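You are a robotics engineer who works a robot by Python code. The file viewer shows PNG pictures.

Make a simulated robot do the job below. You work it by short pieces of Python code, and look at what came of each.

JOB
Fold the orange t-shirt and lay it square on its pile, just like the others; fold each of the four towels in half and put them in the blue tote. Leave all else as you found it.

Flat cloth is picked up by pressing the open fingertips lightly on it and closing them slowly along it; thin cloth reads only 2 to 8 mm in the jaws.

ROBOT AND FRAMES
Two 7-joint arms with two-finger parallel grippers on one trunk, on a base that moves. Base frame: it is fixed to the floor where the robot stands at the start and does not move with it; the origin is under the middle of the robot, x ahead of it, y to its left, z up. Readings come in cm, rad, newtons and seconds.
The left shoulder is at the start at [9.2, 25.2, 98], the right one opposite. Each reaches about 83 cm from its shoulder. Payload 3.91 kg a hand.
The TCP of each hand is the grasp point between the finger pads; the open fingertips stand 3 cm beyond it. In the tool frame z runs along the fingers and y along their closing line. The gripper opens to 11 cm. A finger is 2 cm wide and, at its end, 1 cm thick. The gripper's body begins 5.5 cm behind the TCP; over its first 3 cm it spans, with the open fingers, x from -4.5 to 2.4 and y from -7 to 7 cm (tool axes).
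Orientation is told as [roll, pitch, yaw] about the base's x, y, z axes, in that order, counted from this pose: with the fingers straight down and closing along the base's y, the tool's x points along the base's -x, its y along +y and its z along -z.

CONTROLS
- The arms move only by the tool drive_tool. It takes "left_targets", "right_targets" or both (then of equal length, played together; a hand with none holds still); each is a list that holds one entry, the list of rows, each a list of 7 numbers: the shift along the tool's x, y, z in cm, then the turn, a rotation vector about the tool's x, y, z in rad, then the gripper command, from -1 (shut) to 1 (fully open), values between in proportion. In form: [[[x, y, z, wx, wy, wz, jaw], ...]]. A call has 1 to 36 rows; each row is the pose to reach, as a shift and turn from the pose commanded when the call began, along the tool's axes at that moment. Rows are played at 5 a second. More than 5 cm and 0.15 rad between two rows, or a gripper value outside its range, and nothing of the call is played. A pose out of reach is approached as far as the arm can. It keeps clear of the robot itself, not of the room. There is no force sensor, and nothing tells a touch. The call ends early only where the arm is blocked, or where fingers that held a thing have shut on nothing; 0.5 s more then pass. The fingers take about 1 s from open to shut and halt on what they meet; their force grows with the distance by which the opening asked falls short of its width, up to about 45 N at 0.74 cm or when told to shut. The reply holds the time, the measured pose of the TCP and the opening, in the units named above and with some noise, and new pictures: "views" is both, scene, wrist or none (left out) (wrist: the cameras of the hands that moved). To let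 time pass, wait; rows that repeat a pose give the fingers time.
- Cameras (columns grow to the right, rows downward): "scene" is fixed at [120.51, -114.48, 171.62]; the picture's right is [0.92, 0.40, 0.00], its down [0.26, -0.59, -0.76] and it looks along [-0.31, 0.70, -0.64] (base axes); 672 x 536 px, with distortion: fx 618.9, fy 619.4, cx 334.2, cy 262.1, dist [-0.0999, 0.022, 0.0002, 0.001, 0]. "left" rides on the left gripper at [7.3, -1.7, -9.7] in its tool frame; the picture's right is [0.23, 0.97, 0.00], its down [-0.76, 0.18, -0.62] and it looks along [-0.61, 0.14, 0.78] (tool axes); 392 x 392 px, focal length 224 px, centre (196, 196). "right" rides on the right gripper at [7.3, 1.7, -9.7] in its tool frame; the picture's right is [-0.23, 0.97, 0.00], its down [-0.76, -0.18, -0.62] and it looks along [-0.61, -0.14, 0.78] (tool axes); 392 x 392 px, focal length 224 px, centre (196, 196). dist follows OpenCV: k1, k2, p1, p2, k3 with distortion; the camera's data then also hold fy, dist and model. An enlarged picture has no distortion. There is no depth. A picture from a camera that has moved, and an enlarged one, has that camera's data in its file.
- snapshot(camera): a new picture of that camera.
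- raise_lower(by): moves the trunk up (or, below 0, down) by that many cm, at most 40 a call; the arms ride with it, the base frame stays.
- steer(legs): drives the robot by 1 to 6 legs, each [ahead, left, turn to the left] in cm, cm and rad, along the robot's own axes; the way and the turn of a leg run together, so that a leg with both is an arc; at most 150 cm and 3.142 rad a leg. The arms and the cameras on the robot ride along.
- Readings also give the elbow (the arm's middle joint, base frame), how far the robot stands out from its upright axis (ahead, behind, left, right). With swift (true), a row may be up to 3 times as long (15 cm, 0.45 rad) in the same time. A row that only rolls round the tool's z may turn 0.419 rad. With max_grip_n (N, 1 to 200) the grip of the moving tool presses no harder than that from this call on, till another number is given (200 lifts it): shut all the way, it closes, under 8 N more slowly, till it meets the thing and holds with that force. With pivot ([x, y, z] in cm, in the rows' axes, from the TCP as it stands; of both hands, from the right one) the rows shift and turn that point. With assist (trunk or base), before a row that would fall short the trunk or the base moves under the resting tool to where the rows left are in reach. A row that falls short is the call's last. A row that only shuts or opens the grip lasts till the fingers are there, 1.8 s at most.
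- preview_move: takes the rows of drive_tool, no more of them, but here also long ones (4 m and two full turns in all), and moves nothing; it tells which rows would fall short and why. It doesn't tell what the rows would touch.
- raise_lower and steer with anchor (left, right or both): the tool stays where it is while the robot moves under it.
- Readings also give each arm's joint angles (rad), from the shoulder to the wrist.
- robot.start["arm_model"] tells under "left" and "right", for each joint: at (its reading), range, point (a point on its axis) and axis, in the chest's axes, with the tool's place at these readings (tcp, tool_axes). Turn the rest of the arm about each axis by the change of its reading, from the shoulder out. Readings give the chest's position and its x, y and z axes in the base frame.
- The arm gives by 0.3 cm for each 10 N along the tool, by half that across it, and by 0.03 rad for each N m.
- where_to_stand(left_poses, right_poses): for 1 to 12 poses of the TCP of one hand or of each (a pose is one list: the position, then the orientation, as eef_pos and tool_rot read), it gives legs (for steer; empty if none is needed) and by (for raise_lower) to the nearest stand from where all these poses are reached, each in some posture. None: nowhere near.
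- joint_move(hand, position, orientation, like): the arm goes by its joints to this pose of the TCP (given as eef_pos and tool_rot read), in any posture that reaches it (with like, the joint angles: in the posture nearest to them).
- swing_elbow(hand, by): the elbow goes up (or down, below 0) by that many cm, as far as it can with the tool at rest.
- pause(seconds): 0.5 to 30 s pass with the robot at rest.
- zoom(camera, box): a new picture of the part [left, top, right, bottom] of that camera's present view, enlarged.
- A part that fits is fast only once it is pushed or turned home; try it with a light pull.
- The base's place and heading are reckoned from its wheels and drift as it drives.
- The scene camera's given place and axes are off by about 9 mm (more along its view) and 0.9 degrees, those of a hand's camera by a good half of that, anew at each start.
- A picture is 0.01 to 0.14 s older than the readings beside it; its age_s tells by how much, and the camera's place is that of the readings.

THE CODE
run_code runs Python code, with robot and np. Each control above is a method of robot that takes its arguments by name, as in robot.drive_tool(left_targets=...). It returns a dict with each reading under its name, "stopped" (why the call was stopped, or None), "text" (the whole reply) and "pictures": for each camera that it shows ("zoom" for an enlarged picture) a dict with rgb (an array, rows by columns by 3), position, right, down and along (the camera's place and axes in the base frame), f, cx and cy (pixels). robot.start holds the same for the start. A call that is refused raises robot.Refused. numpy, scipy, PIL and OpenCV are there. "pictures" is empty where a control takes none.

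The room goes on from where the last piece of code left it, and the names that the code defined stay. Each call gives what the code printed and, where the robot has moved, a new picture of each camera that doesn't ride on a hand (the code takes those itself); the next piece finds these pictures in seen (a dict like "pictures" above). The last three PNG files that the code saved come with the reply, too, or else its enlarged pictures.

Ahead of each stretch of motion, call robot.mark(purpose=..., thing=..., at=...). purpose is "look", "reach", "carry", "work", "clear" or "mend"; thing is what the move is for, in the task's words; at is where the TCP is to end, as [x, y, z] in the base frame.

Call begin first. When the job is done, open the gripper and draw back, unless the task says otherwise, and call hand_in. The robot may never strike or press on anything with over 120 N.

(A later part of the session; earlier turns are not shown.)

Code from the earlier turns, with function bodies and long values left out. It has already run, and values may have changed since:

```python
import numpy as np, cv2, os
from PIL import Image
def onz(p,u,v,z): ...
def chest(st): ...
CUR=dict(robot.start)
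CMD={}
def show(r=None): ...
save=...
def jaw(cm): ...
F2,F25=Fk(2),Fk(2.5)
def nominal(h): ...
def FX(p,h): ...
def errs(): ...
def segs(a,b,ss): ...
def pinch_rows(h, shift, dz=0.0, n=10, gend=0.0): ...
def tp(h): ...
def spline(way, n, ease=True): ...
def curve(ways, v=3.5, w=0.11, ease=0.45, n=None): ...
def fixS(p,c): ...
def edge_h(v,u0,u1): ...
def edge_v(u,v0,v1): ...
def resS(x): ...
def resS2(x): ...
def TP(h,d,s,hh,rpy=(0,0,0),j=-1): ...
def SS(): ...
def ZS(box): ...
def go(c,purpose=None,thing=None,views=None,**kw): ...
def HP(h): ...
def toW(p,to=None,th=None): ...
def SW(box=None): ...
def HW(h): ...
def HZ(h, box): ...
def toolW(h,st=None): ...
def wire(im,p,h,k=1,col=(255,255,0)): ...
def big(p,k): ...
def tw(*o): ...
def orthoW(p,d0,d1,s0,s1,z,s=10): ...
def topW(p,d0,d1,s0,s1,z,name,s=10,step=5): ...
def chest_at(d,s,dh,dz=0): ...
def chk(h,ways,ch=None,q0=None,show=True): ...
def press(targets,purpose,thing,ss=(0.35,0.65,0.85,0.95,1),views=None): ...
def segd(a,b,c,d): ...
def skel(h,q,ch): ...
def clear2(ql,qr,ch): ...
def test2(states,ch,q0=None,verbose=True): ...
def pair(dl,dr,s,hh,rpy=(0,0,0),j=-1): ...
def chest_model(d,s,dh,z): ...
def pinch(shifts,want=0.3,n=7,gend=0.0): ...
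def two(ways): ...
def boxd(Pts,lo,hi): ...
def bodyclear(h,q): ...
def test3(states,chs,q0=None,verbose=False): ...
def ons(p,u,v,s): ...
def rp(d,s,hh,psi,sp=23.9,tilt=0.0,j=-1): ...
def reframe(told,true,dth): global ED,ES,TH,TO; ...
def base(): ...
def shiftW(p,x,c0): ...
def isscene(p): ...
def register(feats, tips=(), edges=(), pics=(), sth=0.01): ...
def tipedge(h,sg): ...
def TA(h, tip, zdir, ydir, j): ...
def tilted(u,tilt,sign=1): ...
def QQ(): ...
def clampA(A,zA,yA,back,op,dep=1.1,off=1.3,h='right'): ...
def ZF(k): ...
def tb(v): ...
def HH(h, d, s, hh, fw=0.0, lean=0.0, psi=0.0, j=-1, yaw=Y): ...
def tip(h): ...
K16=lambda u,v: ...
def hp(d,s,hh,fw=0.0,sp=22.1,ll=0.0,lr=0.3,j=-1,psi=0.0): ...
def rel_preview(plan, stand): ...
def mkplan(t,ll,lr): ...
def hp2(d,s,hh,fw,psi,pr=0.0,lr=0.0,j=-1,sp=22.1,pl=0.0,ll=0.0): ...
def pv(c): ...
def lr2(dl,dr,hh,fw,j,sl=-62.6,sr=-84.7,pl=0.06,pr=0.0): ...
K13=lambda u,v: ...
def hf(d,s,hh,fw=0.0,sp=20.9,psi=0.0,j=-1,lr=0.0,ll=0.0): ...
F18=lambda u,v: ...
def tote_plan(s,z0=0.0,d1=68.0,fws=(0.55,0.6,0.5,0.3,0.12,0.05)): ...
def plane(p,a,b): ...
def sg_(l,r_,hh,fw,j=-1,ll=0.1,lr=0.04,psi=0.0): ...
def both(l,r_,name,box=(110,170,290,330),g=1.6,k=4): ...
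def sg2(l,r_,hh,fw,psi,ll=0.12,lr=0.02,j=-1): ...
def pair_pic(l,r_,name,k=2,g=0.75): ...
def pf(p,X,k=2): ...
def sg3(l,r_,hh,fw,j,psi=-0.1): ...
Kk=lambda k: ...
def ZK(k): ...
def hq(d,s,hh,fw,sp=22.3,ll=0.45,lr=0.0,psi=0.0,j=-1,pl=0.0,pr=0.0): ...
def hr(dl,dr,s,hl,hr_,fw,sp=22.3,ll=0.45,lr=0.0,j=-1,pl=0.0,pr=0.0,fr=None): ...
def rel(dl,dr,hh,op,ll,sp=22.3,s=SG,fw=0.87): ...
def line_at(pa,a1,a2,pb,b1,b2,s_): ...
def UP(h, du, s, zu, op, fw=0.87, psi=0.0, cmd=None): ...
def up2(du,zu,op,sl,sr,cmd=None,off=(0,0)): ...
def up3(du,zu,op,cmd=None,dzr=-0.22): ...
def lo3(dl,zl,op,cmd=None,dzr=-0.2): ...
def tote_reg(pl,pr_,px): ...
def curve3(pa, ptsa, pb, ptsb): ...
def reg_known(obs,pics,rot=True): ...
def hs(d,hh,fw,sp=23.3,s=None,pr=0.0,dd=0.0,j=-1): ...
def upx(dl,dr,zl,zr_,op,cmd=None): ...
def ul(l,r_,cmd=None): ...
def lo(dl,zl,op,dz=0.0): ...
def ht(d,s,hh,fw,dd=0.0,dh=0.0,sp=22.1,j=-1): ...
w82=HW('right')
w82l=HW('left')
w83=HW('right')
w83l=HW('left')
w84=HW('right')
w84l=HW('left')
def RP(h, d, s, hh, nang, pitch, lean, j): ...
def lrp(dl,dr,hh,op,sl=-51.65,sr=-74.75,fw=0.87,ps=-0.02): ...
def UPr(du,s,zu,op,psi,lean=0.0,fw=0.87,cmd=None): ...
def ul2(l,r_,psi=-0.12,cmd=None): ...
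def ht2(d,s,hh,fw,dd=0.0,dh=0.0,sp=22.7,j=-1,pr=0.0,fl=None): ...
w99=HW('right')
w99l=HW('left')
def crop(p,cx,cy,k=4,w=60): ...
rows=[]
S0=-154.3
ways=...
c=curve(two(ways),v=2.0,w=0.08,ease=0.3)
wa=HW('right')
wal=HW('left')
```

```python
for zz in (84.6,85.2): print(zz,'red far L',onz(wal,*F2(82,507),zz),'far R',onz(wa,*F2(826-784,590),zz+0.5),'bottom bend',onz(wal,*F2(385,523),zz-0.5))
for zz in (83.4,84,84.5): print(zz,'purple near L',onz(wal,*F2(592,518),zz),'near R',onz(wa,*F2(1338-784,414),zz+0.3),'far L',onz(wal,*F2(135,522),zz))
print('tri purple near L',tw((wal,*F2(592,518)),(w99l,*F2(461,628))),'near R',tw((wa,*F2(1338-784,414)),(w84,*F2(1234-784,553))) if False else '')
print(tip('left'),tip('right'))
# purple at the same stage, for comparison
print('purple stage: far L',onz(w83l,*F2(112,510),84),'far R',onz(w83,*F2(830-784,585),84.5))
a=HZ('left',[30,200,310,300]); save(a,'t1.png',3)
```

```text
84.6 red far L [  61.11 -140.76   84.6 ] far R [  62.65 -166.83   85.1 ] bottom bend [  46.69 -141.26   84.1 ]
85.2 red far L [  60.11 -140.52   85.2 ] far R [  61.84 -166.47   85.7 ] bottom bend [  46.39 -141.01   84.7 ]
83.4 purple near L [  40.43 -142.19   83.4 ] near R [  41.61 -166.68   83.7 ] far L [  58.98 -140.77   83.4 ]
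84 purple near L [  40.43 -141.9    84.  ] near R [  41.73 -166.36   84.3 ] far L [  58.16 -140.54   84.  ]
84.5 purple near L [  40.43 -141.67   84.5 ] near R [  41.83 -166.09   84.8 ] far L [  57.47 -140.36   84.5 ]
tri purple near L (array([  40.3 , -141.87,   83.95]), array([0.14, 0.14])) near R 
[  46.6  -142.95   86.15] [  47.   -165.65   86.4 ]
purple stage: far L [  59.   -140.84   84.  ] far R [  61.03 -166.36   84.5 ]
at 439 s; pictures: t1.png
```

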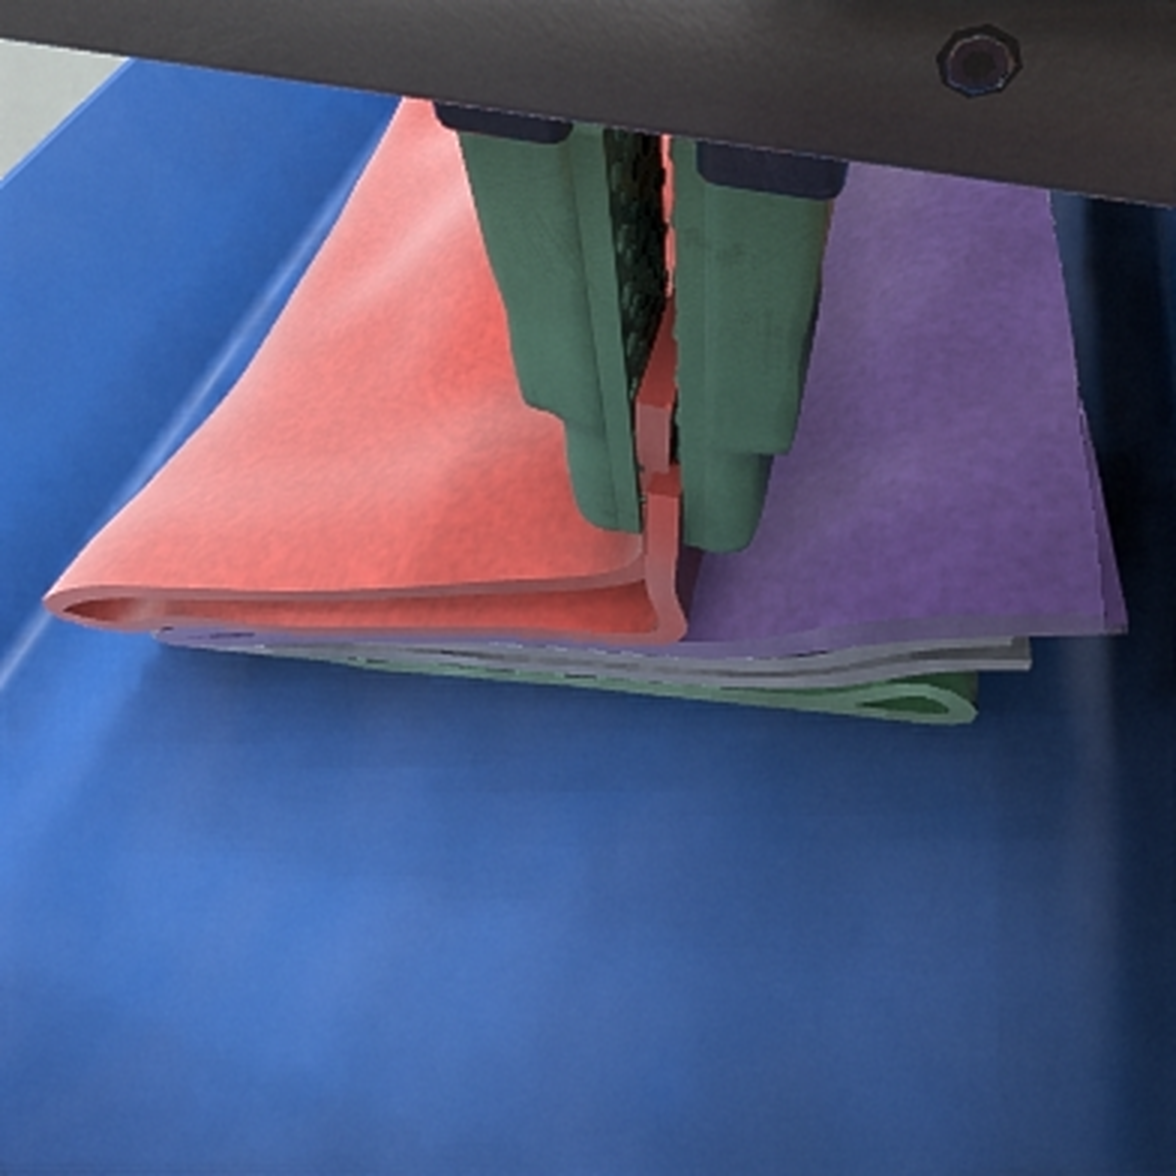

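```python
w0=(CMD['left'],CMD['right'])
w1=ht2(45.7,S0,5.6,0.37,-0.8); w2=ht2(45.5,S0,5.7,0.35,-0.8,j=jaw(1.6)); w3=ht2(44.8,S0,6.3,0.33,-0.8,j=jaw(1.8)); w4=ht2(44.0,S0,8.3,0.3,-0.6,j=jaw(1.8))
c={h:segs(w0[i],w1[i],(0.5,1))+[w2[i],w3[i],w4[i]] for i,h in enumerate(('left','right'))}
old=dict(CMD); CMD['left'],CMD['right']=w4
c2=curve(two([hf(43,S0,15,0.25,sp=23,j=jaw(3.5)),hf(41,-153,25,0.2,sp=25,j=jaw(8))]),v=3.6,ease=0.3); CMD.update(old)
c={h:c[h]+c2[h] for h in c}
r=go(c,'clear','red towel')
wb=HW('right'); wbl=HW('left'); pair_pic(wbl,wb,'wb.png',g=0.85)
za=HZ('left',[90,250,260,335]); save(za,'za.png',3)
```

```text
{'left': [-0.01, -0.03, -0.05, 8.02], 'right': [-0.03, -0.02, 0.06, 7.96]}
at 442 s; pictures: scene, wb.png, za.png
```

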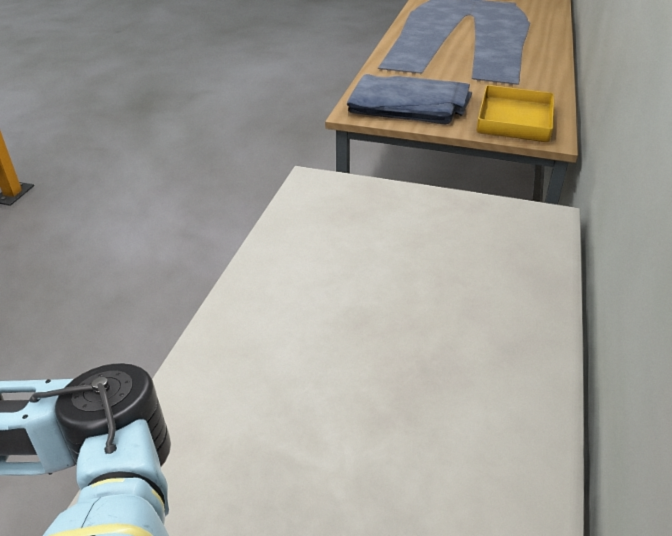

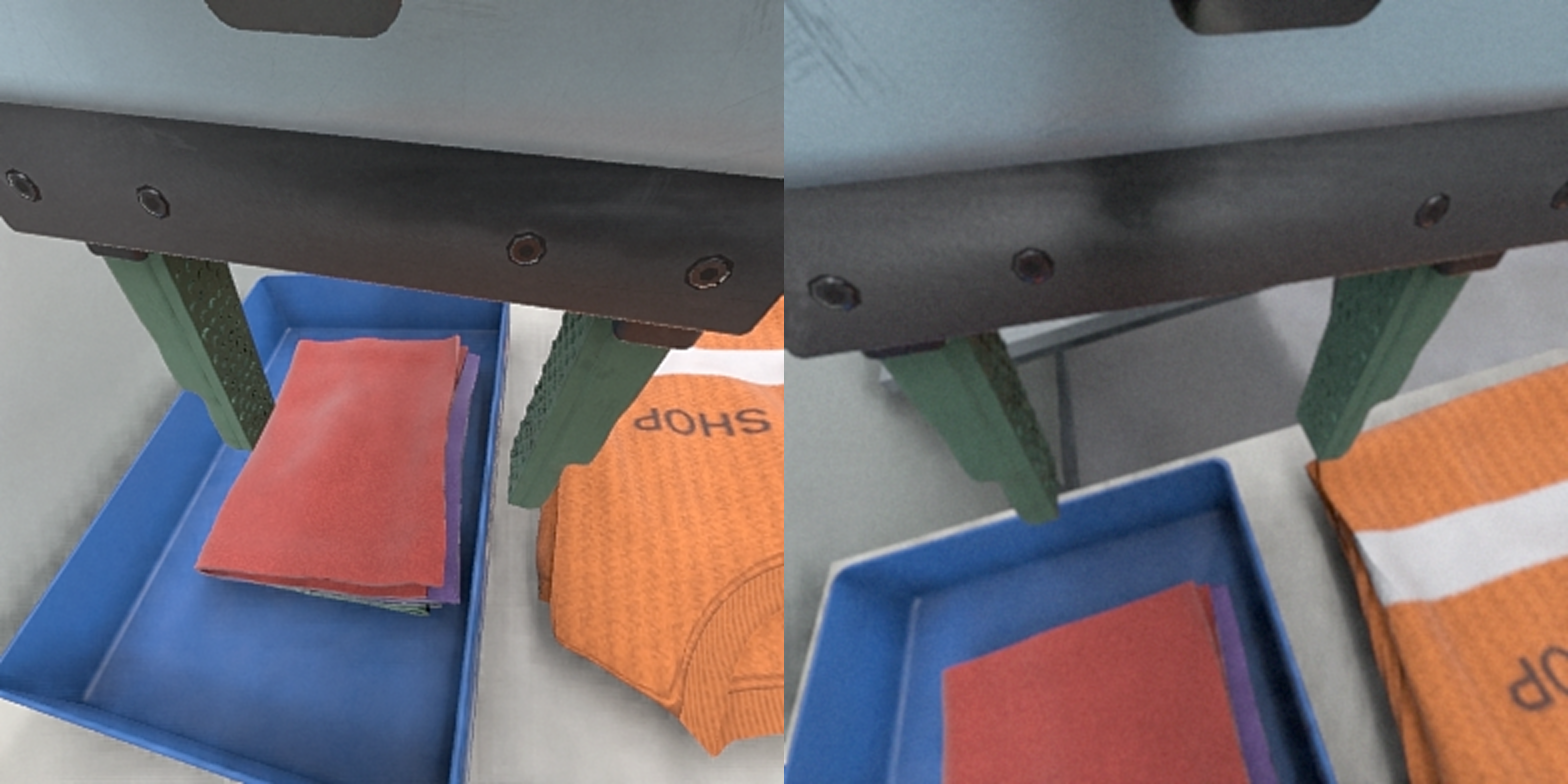

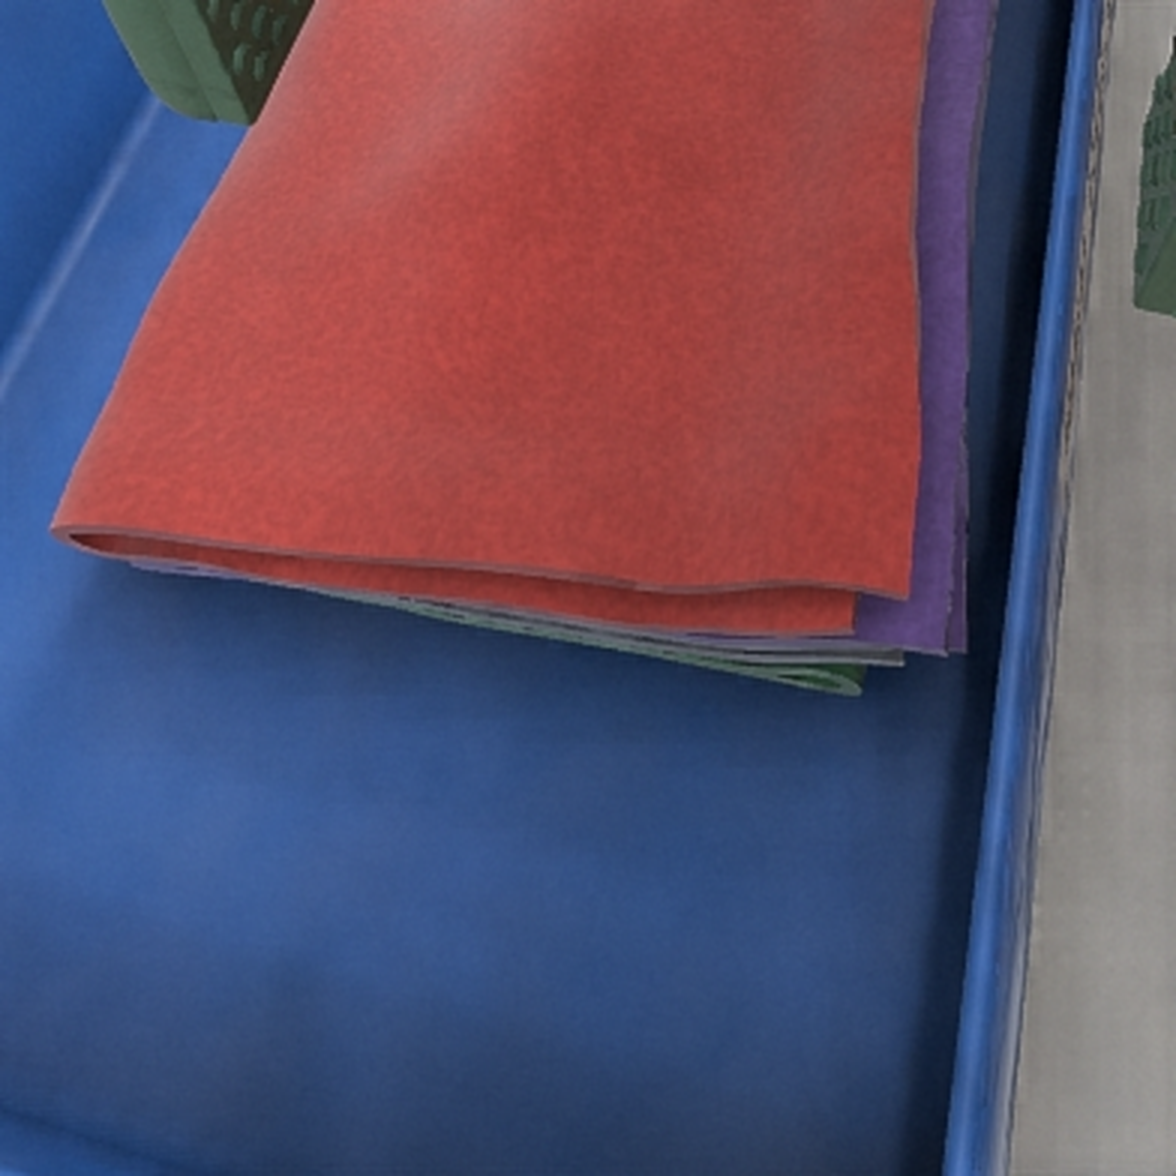

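```python
a=HZ('right',[170,270,250,350]); b=HZ('left',[190,150,260,220])
Image.fromarray(np.hstack([np.clip(255*(big(x,2)[::-1,::-1]/255.)**0.75,0,255).astype(np.uint8) for x in(a,b)])).save('t1.png')
topW(wbl,34,72,-178,-128,85,'top.png',s=20,step=5)
print('near R top',tw((wbl,*F2(458,336)),(wb,*F2(1191-784,581))))
print('far R',tw((wbl,*F2(298,340)),(wb,*F2(944-784,671))))
print('far L',tw((wbl,*F2(195,570)),(wal,*F2(82,507))))
```

```text
near R top (array([  43.69, -167.64,   84.6 ]), array([0.09, 0.09]))
far R (array([  61.94, -166.57,   84.73]), array([0.16, 0.16]))
far L (array([  60.36, -140.51,   85.05]), array([0.07, 0.07]))
at 442 s; pictures: t1.png, top.png
```

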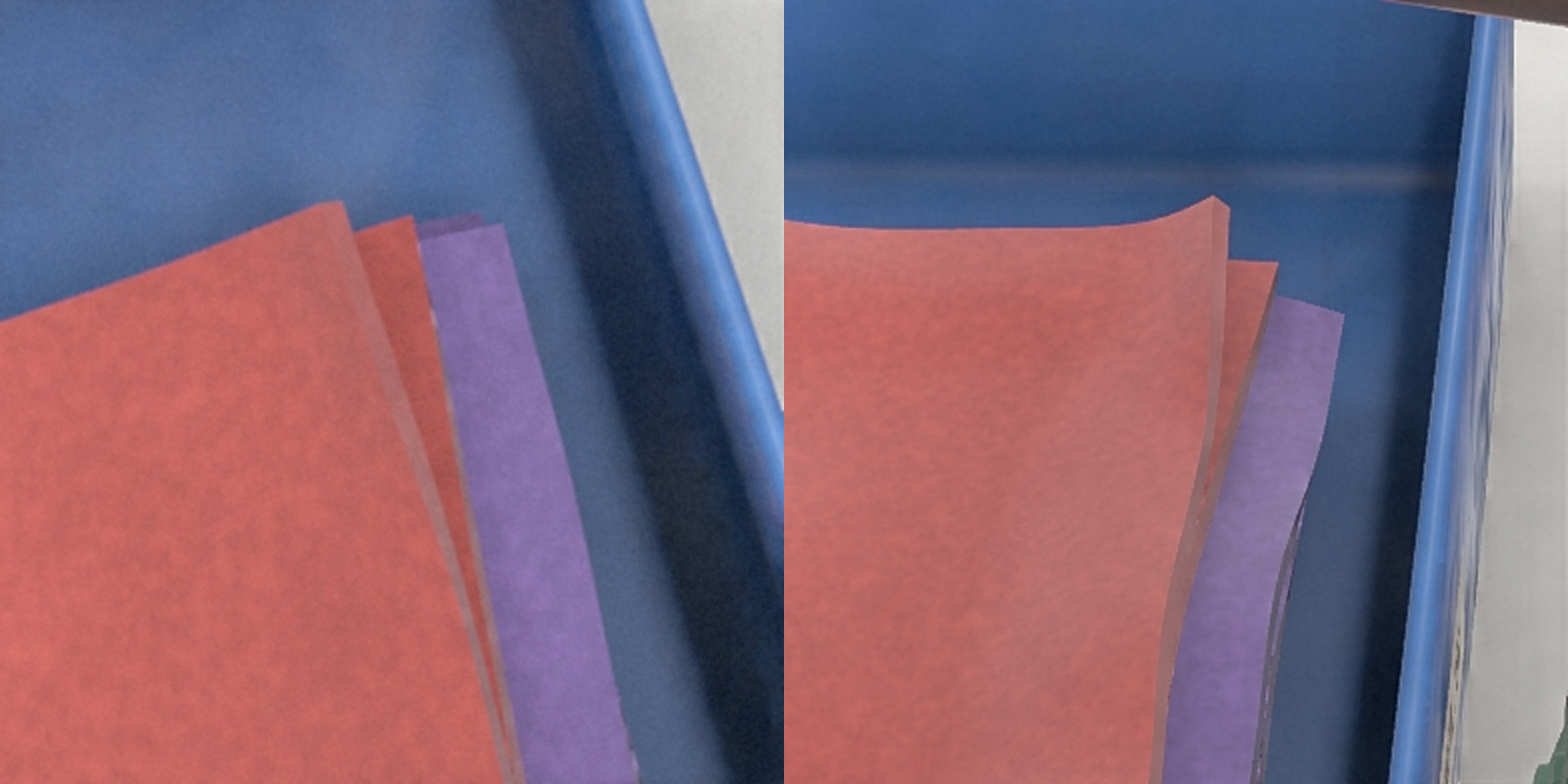

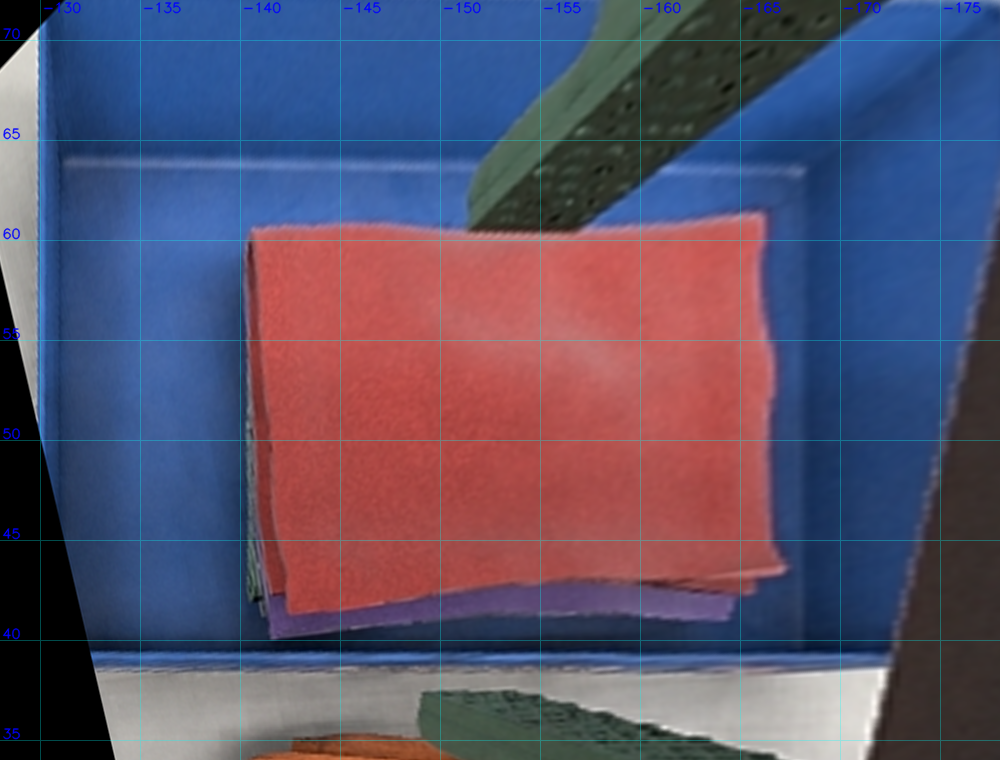

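```python
ways=[hf(32,-151.5,31,0.2,sp=29,j=1),hf(22,-150,36,0.2,sp=34,j=1)]
print(test3([(CMD['left'],CMD['right'])]+ways,chest(CUR),QQ())[:4])
c=curve(two(ways),v=3.6,ease=0.5)
r=go(c,'clear','red towel')
wc=HW('right'); wcl=HW('left'); pair_pic(wcl,wc,'wc.png',g=0.85)
topW(wc,-4,42,-184,-132,86.2,'top.png',s=18,step=5)
topW(wcl,-4,42,-184,-132,86,'top2.png',s=18,step=5)
show()
```

```text
(np.float64(0.00019440233030256892), np.float64(9.500068381780505), np.float64(6.7112772491099815), np.float64(0.30140805071639853))
{'left': [-0.02, -0.12, 0.05, 11.02], 'right': [0.05, -0.03, 0.06, 11.02]}
left [  88.8  -108.71  119.14] [ 0.21  0.   -1.44] gap 11.02 err [-0.01 -0.12  0.05] q [ 2.39  0.74 -1.34  2.21  1.94 -1.77 -0.04] elb [ 78.68 -80.02 129.79]
right [  93.31 -142.32  119.4 ] [ 0.2  -0.   -1.43] gap 11.02 err [ 0.05 -0.03  0.06] q [ 2.67  0.82 -1.66  2.21 -1.12  1.59 -0.21] elb [  85.19 -173.09  134.19]
t 444.3 base [55.54, -128.89, 0.12] chest [58.87, -128.44, 118.89] stopped None
at 444 s; pictures: scene, wc.png, top.png, top2.png
```

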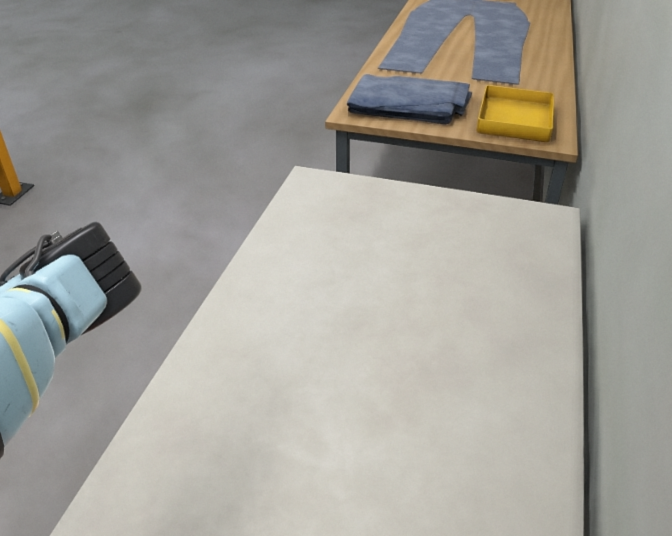

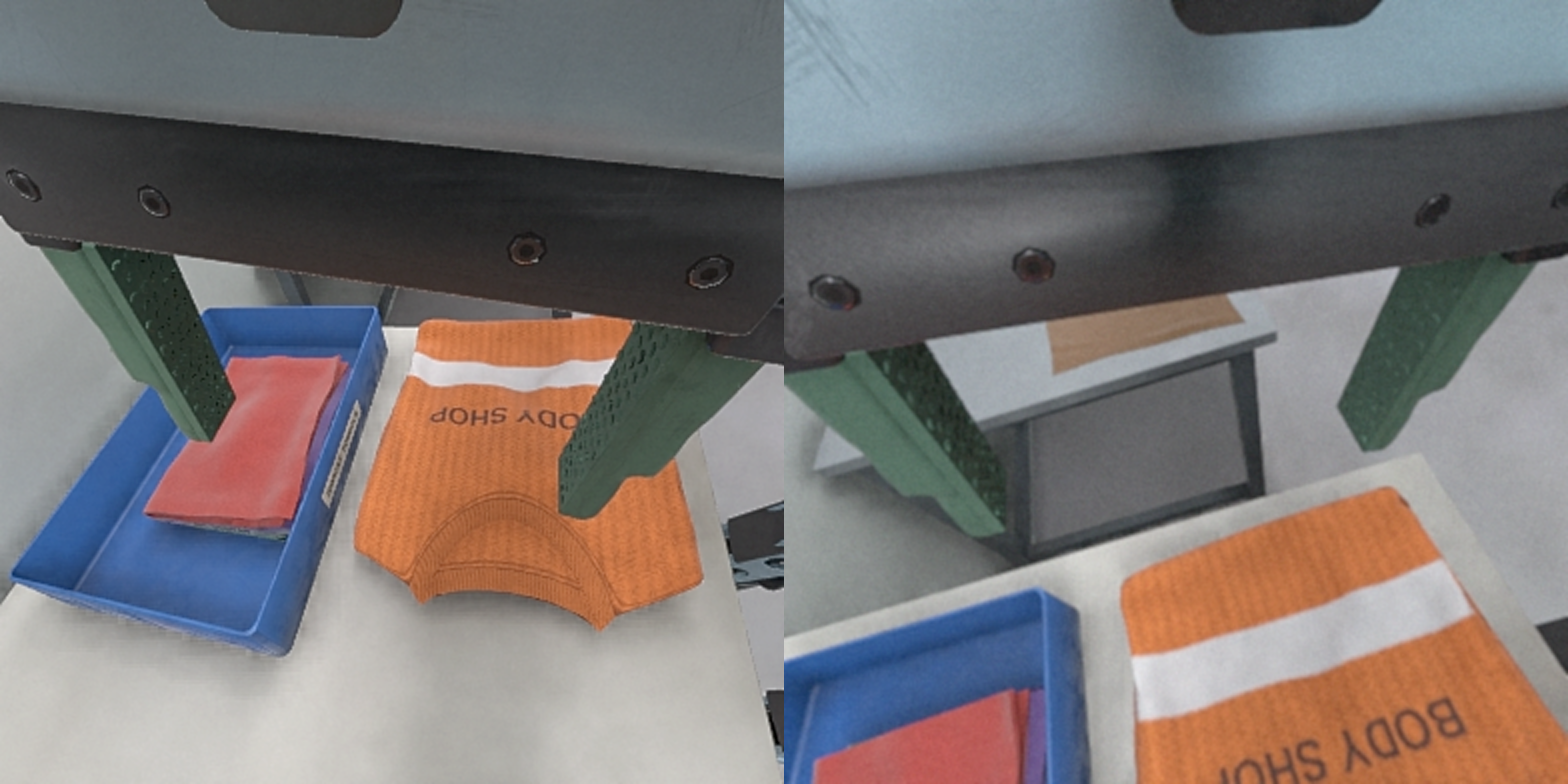

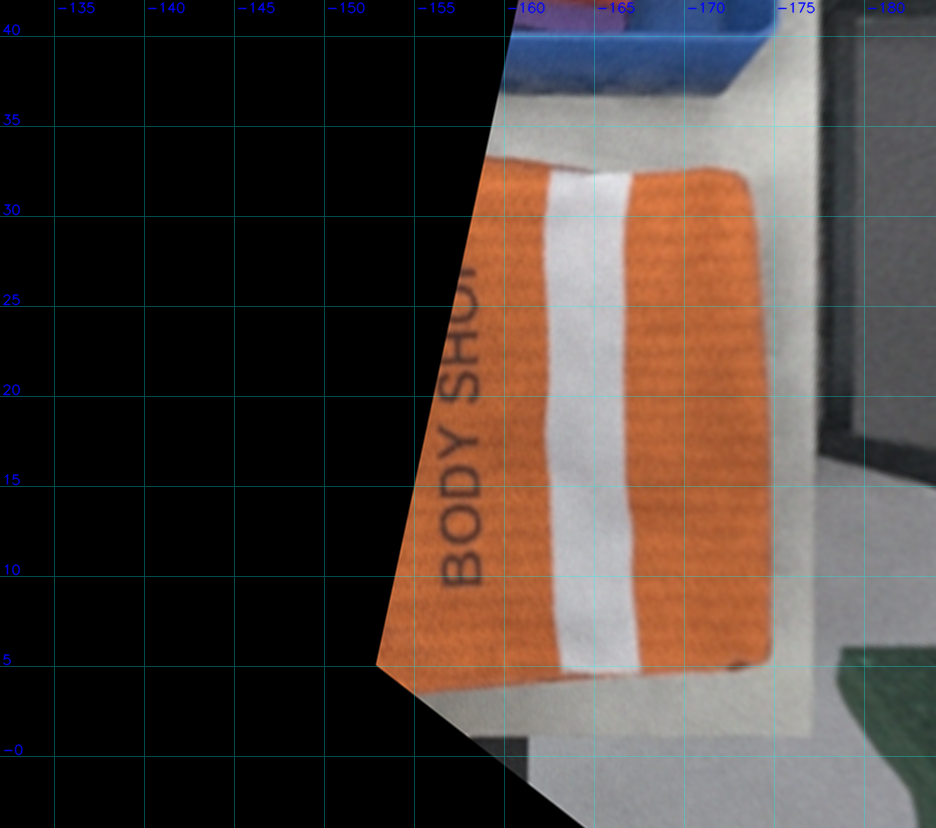

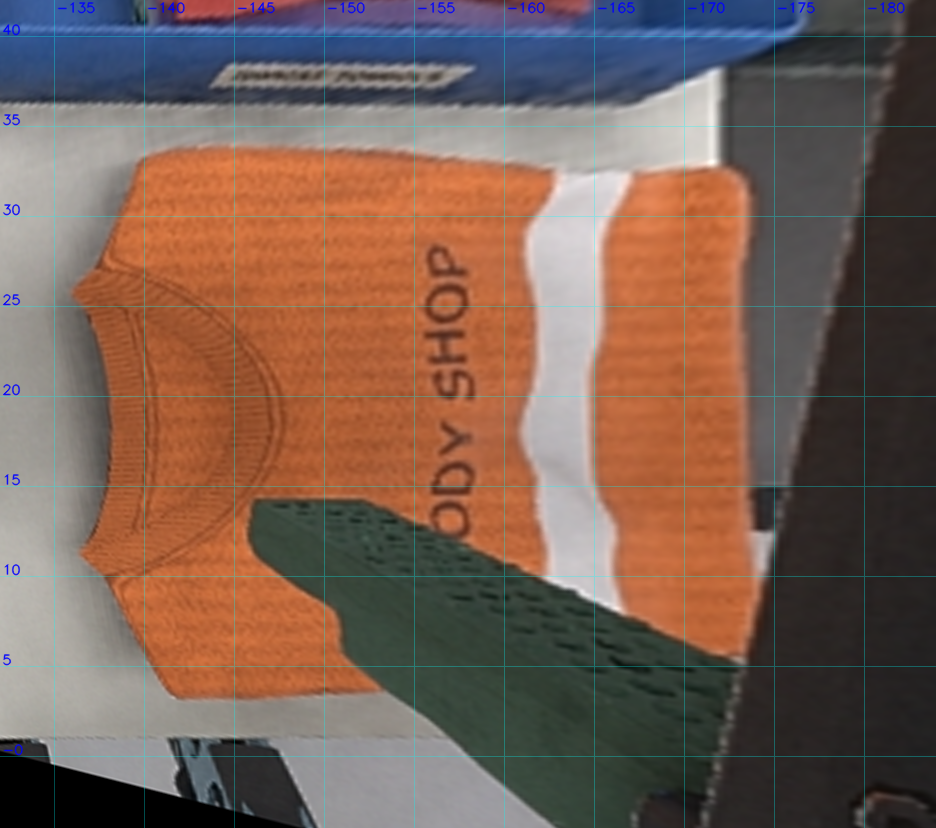

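Request:
hand_in()

```text
Handed in.
```

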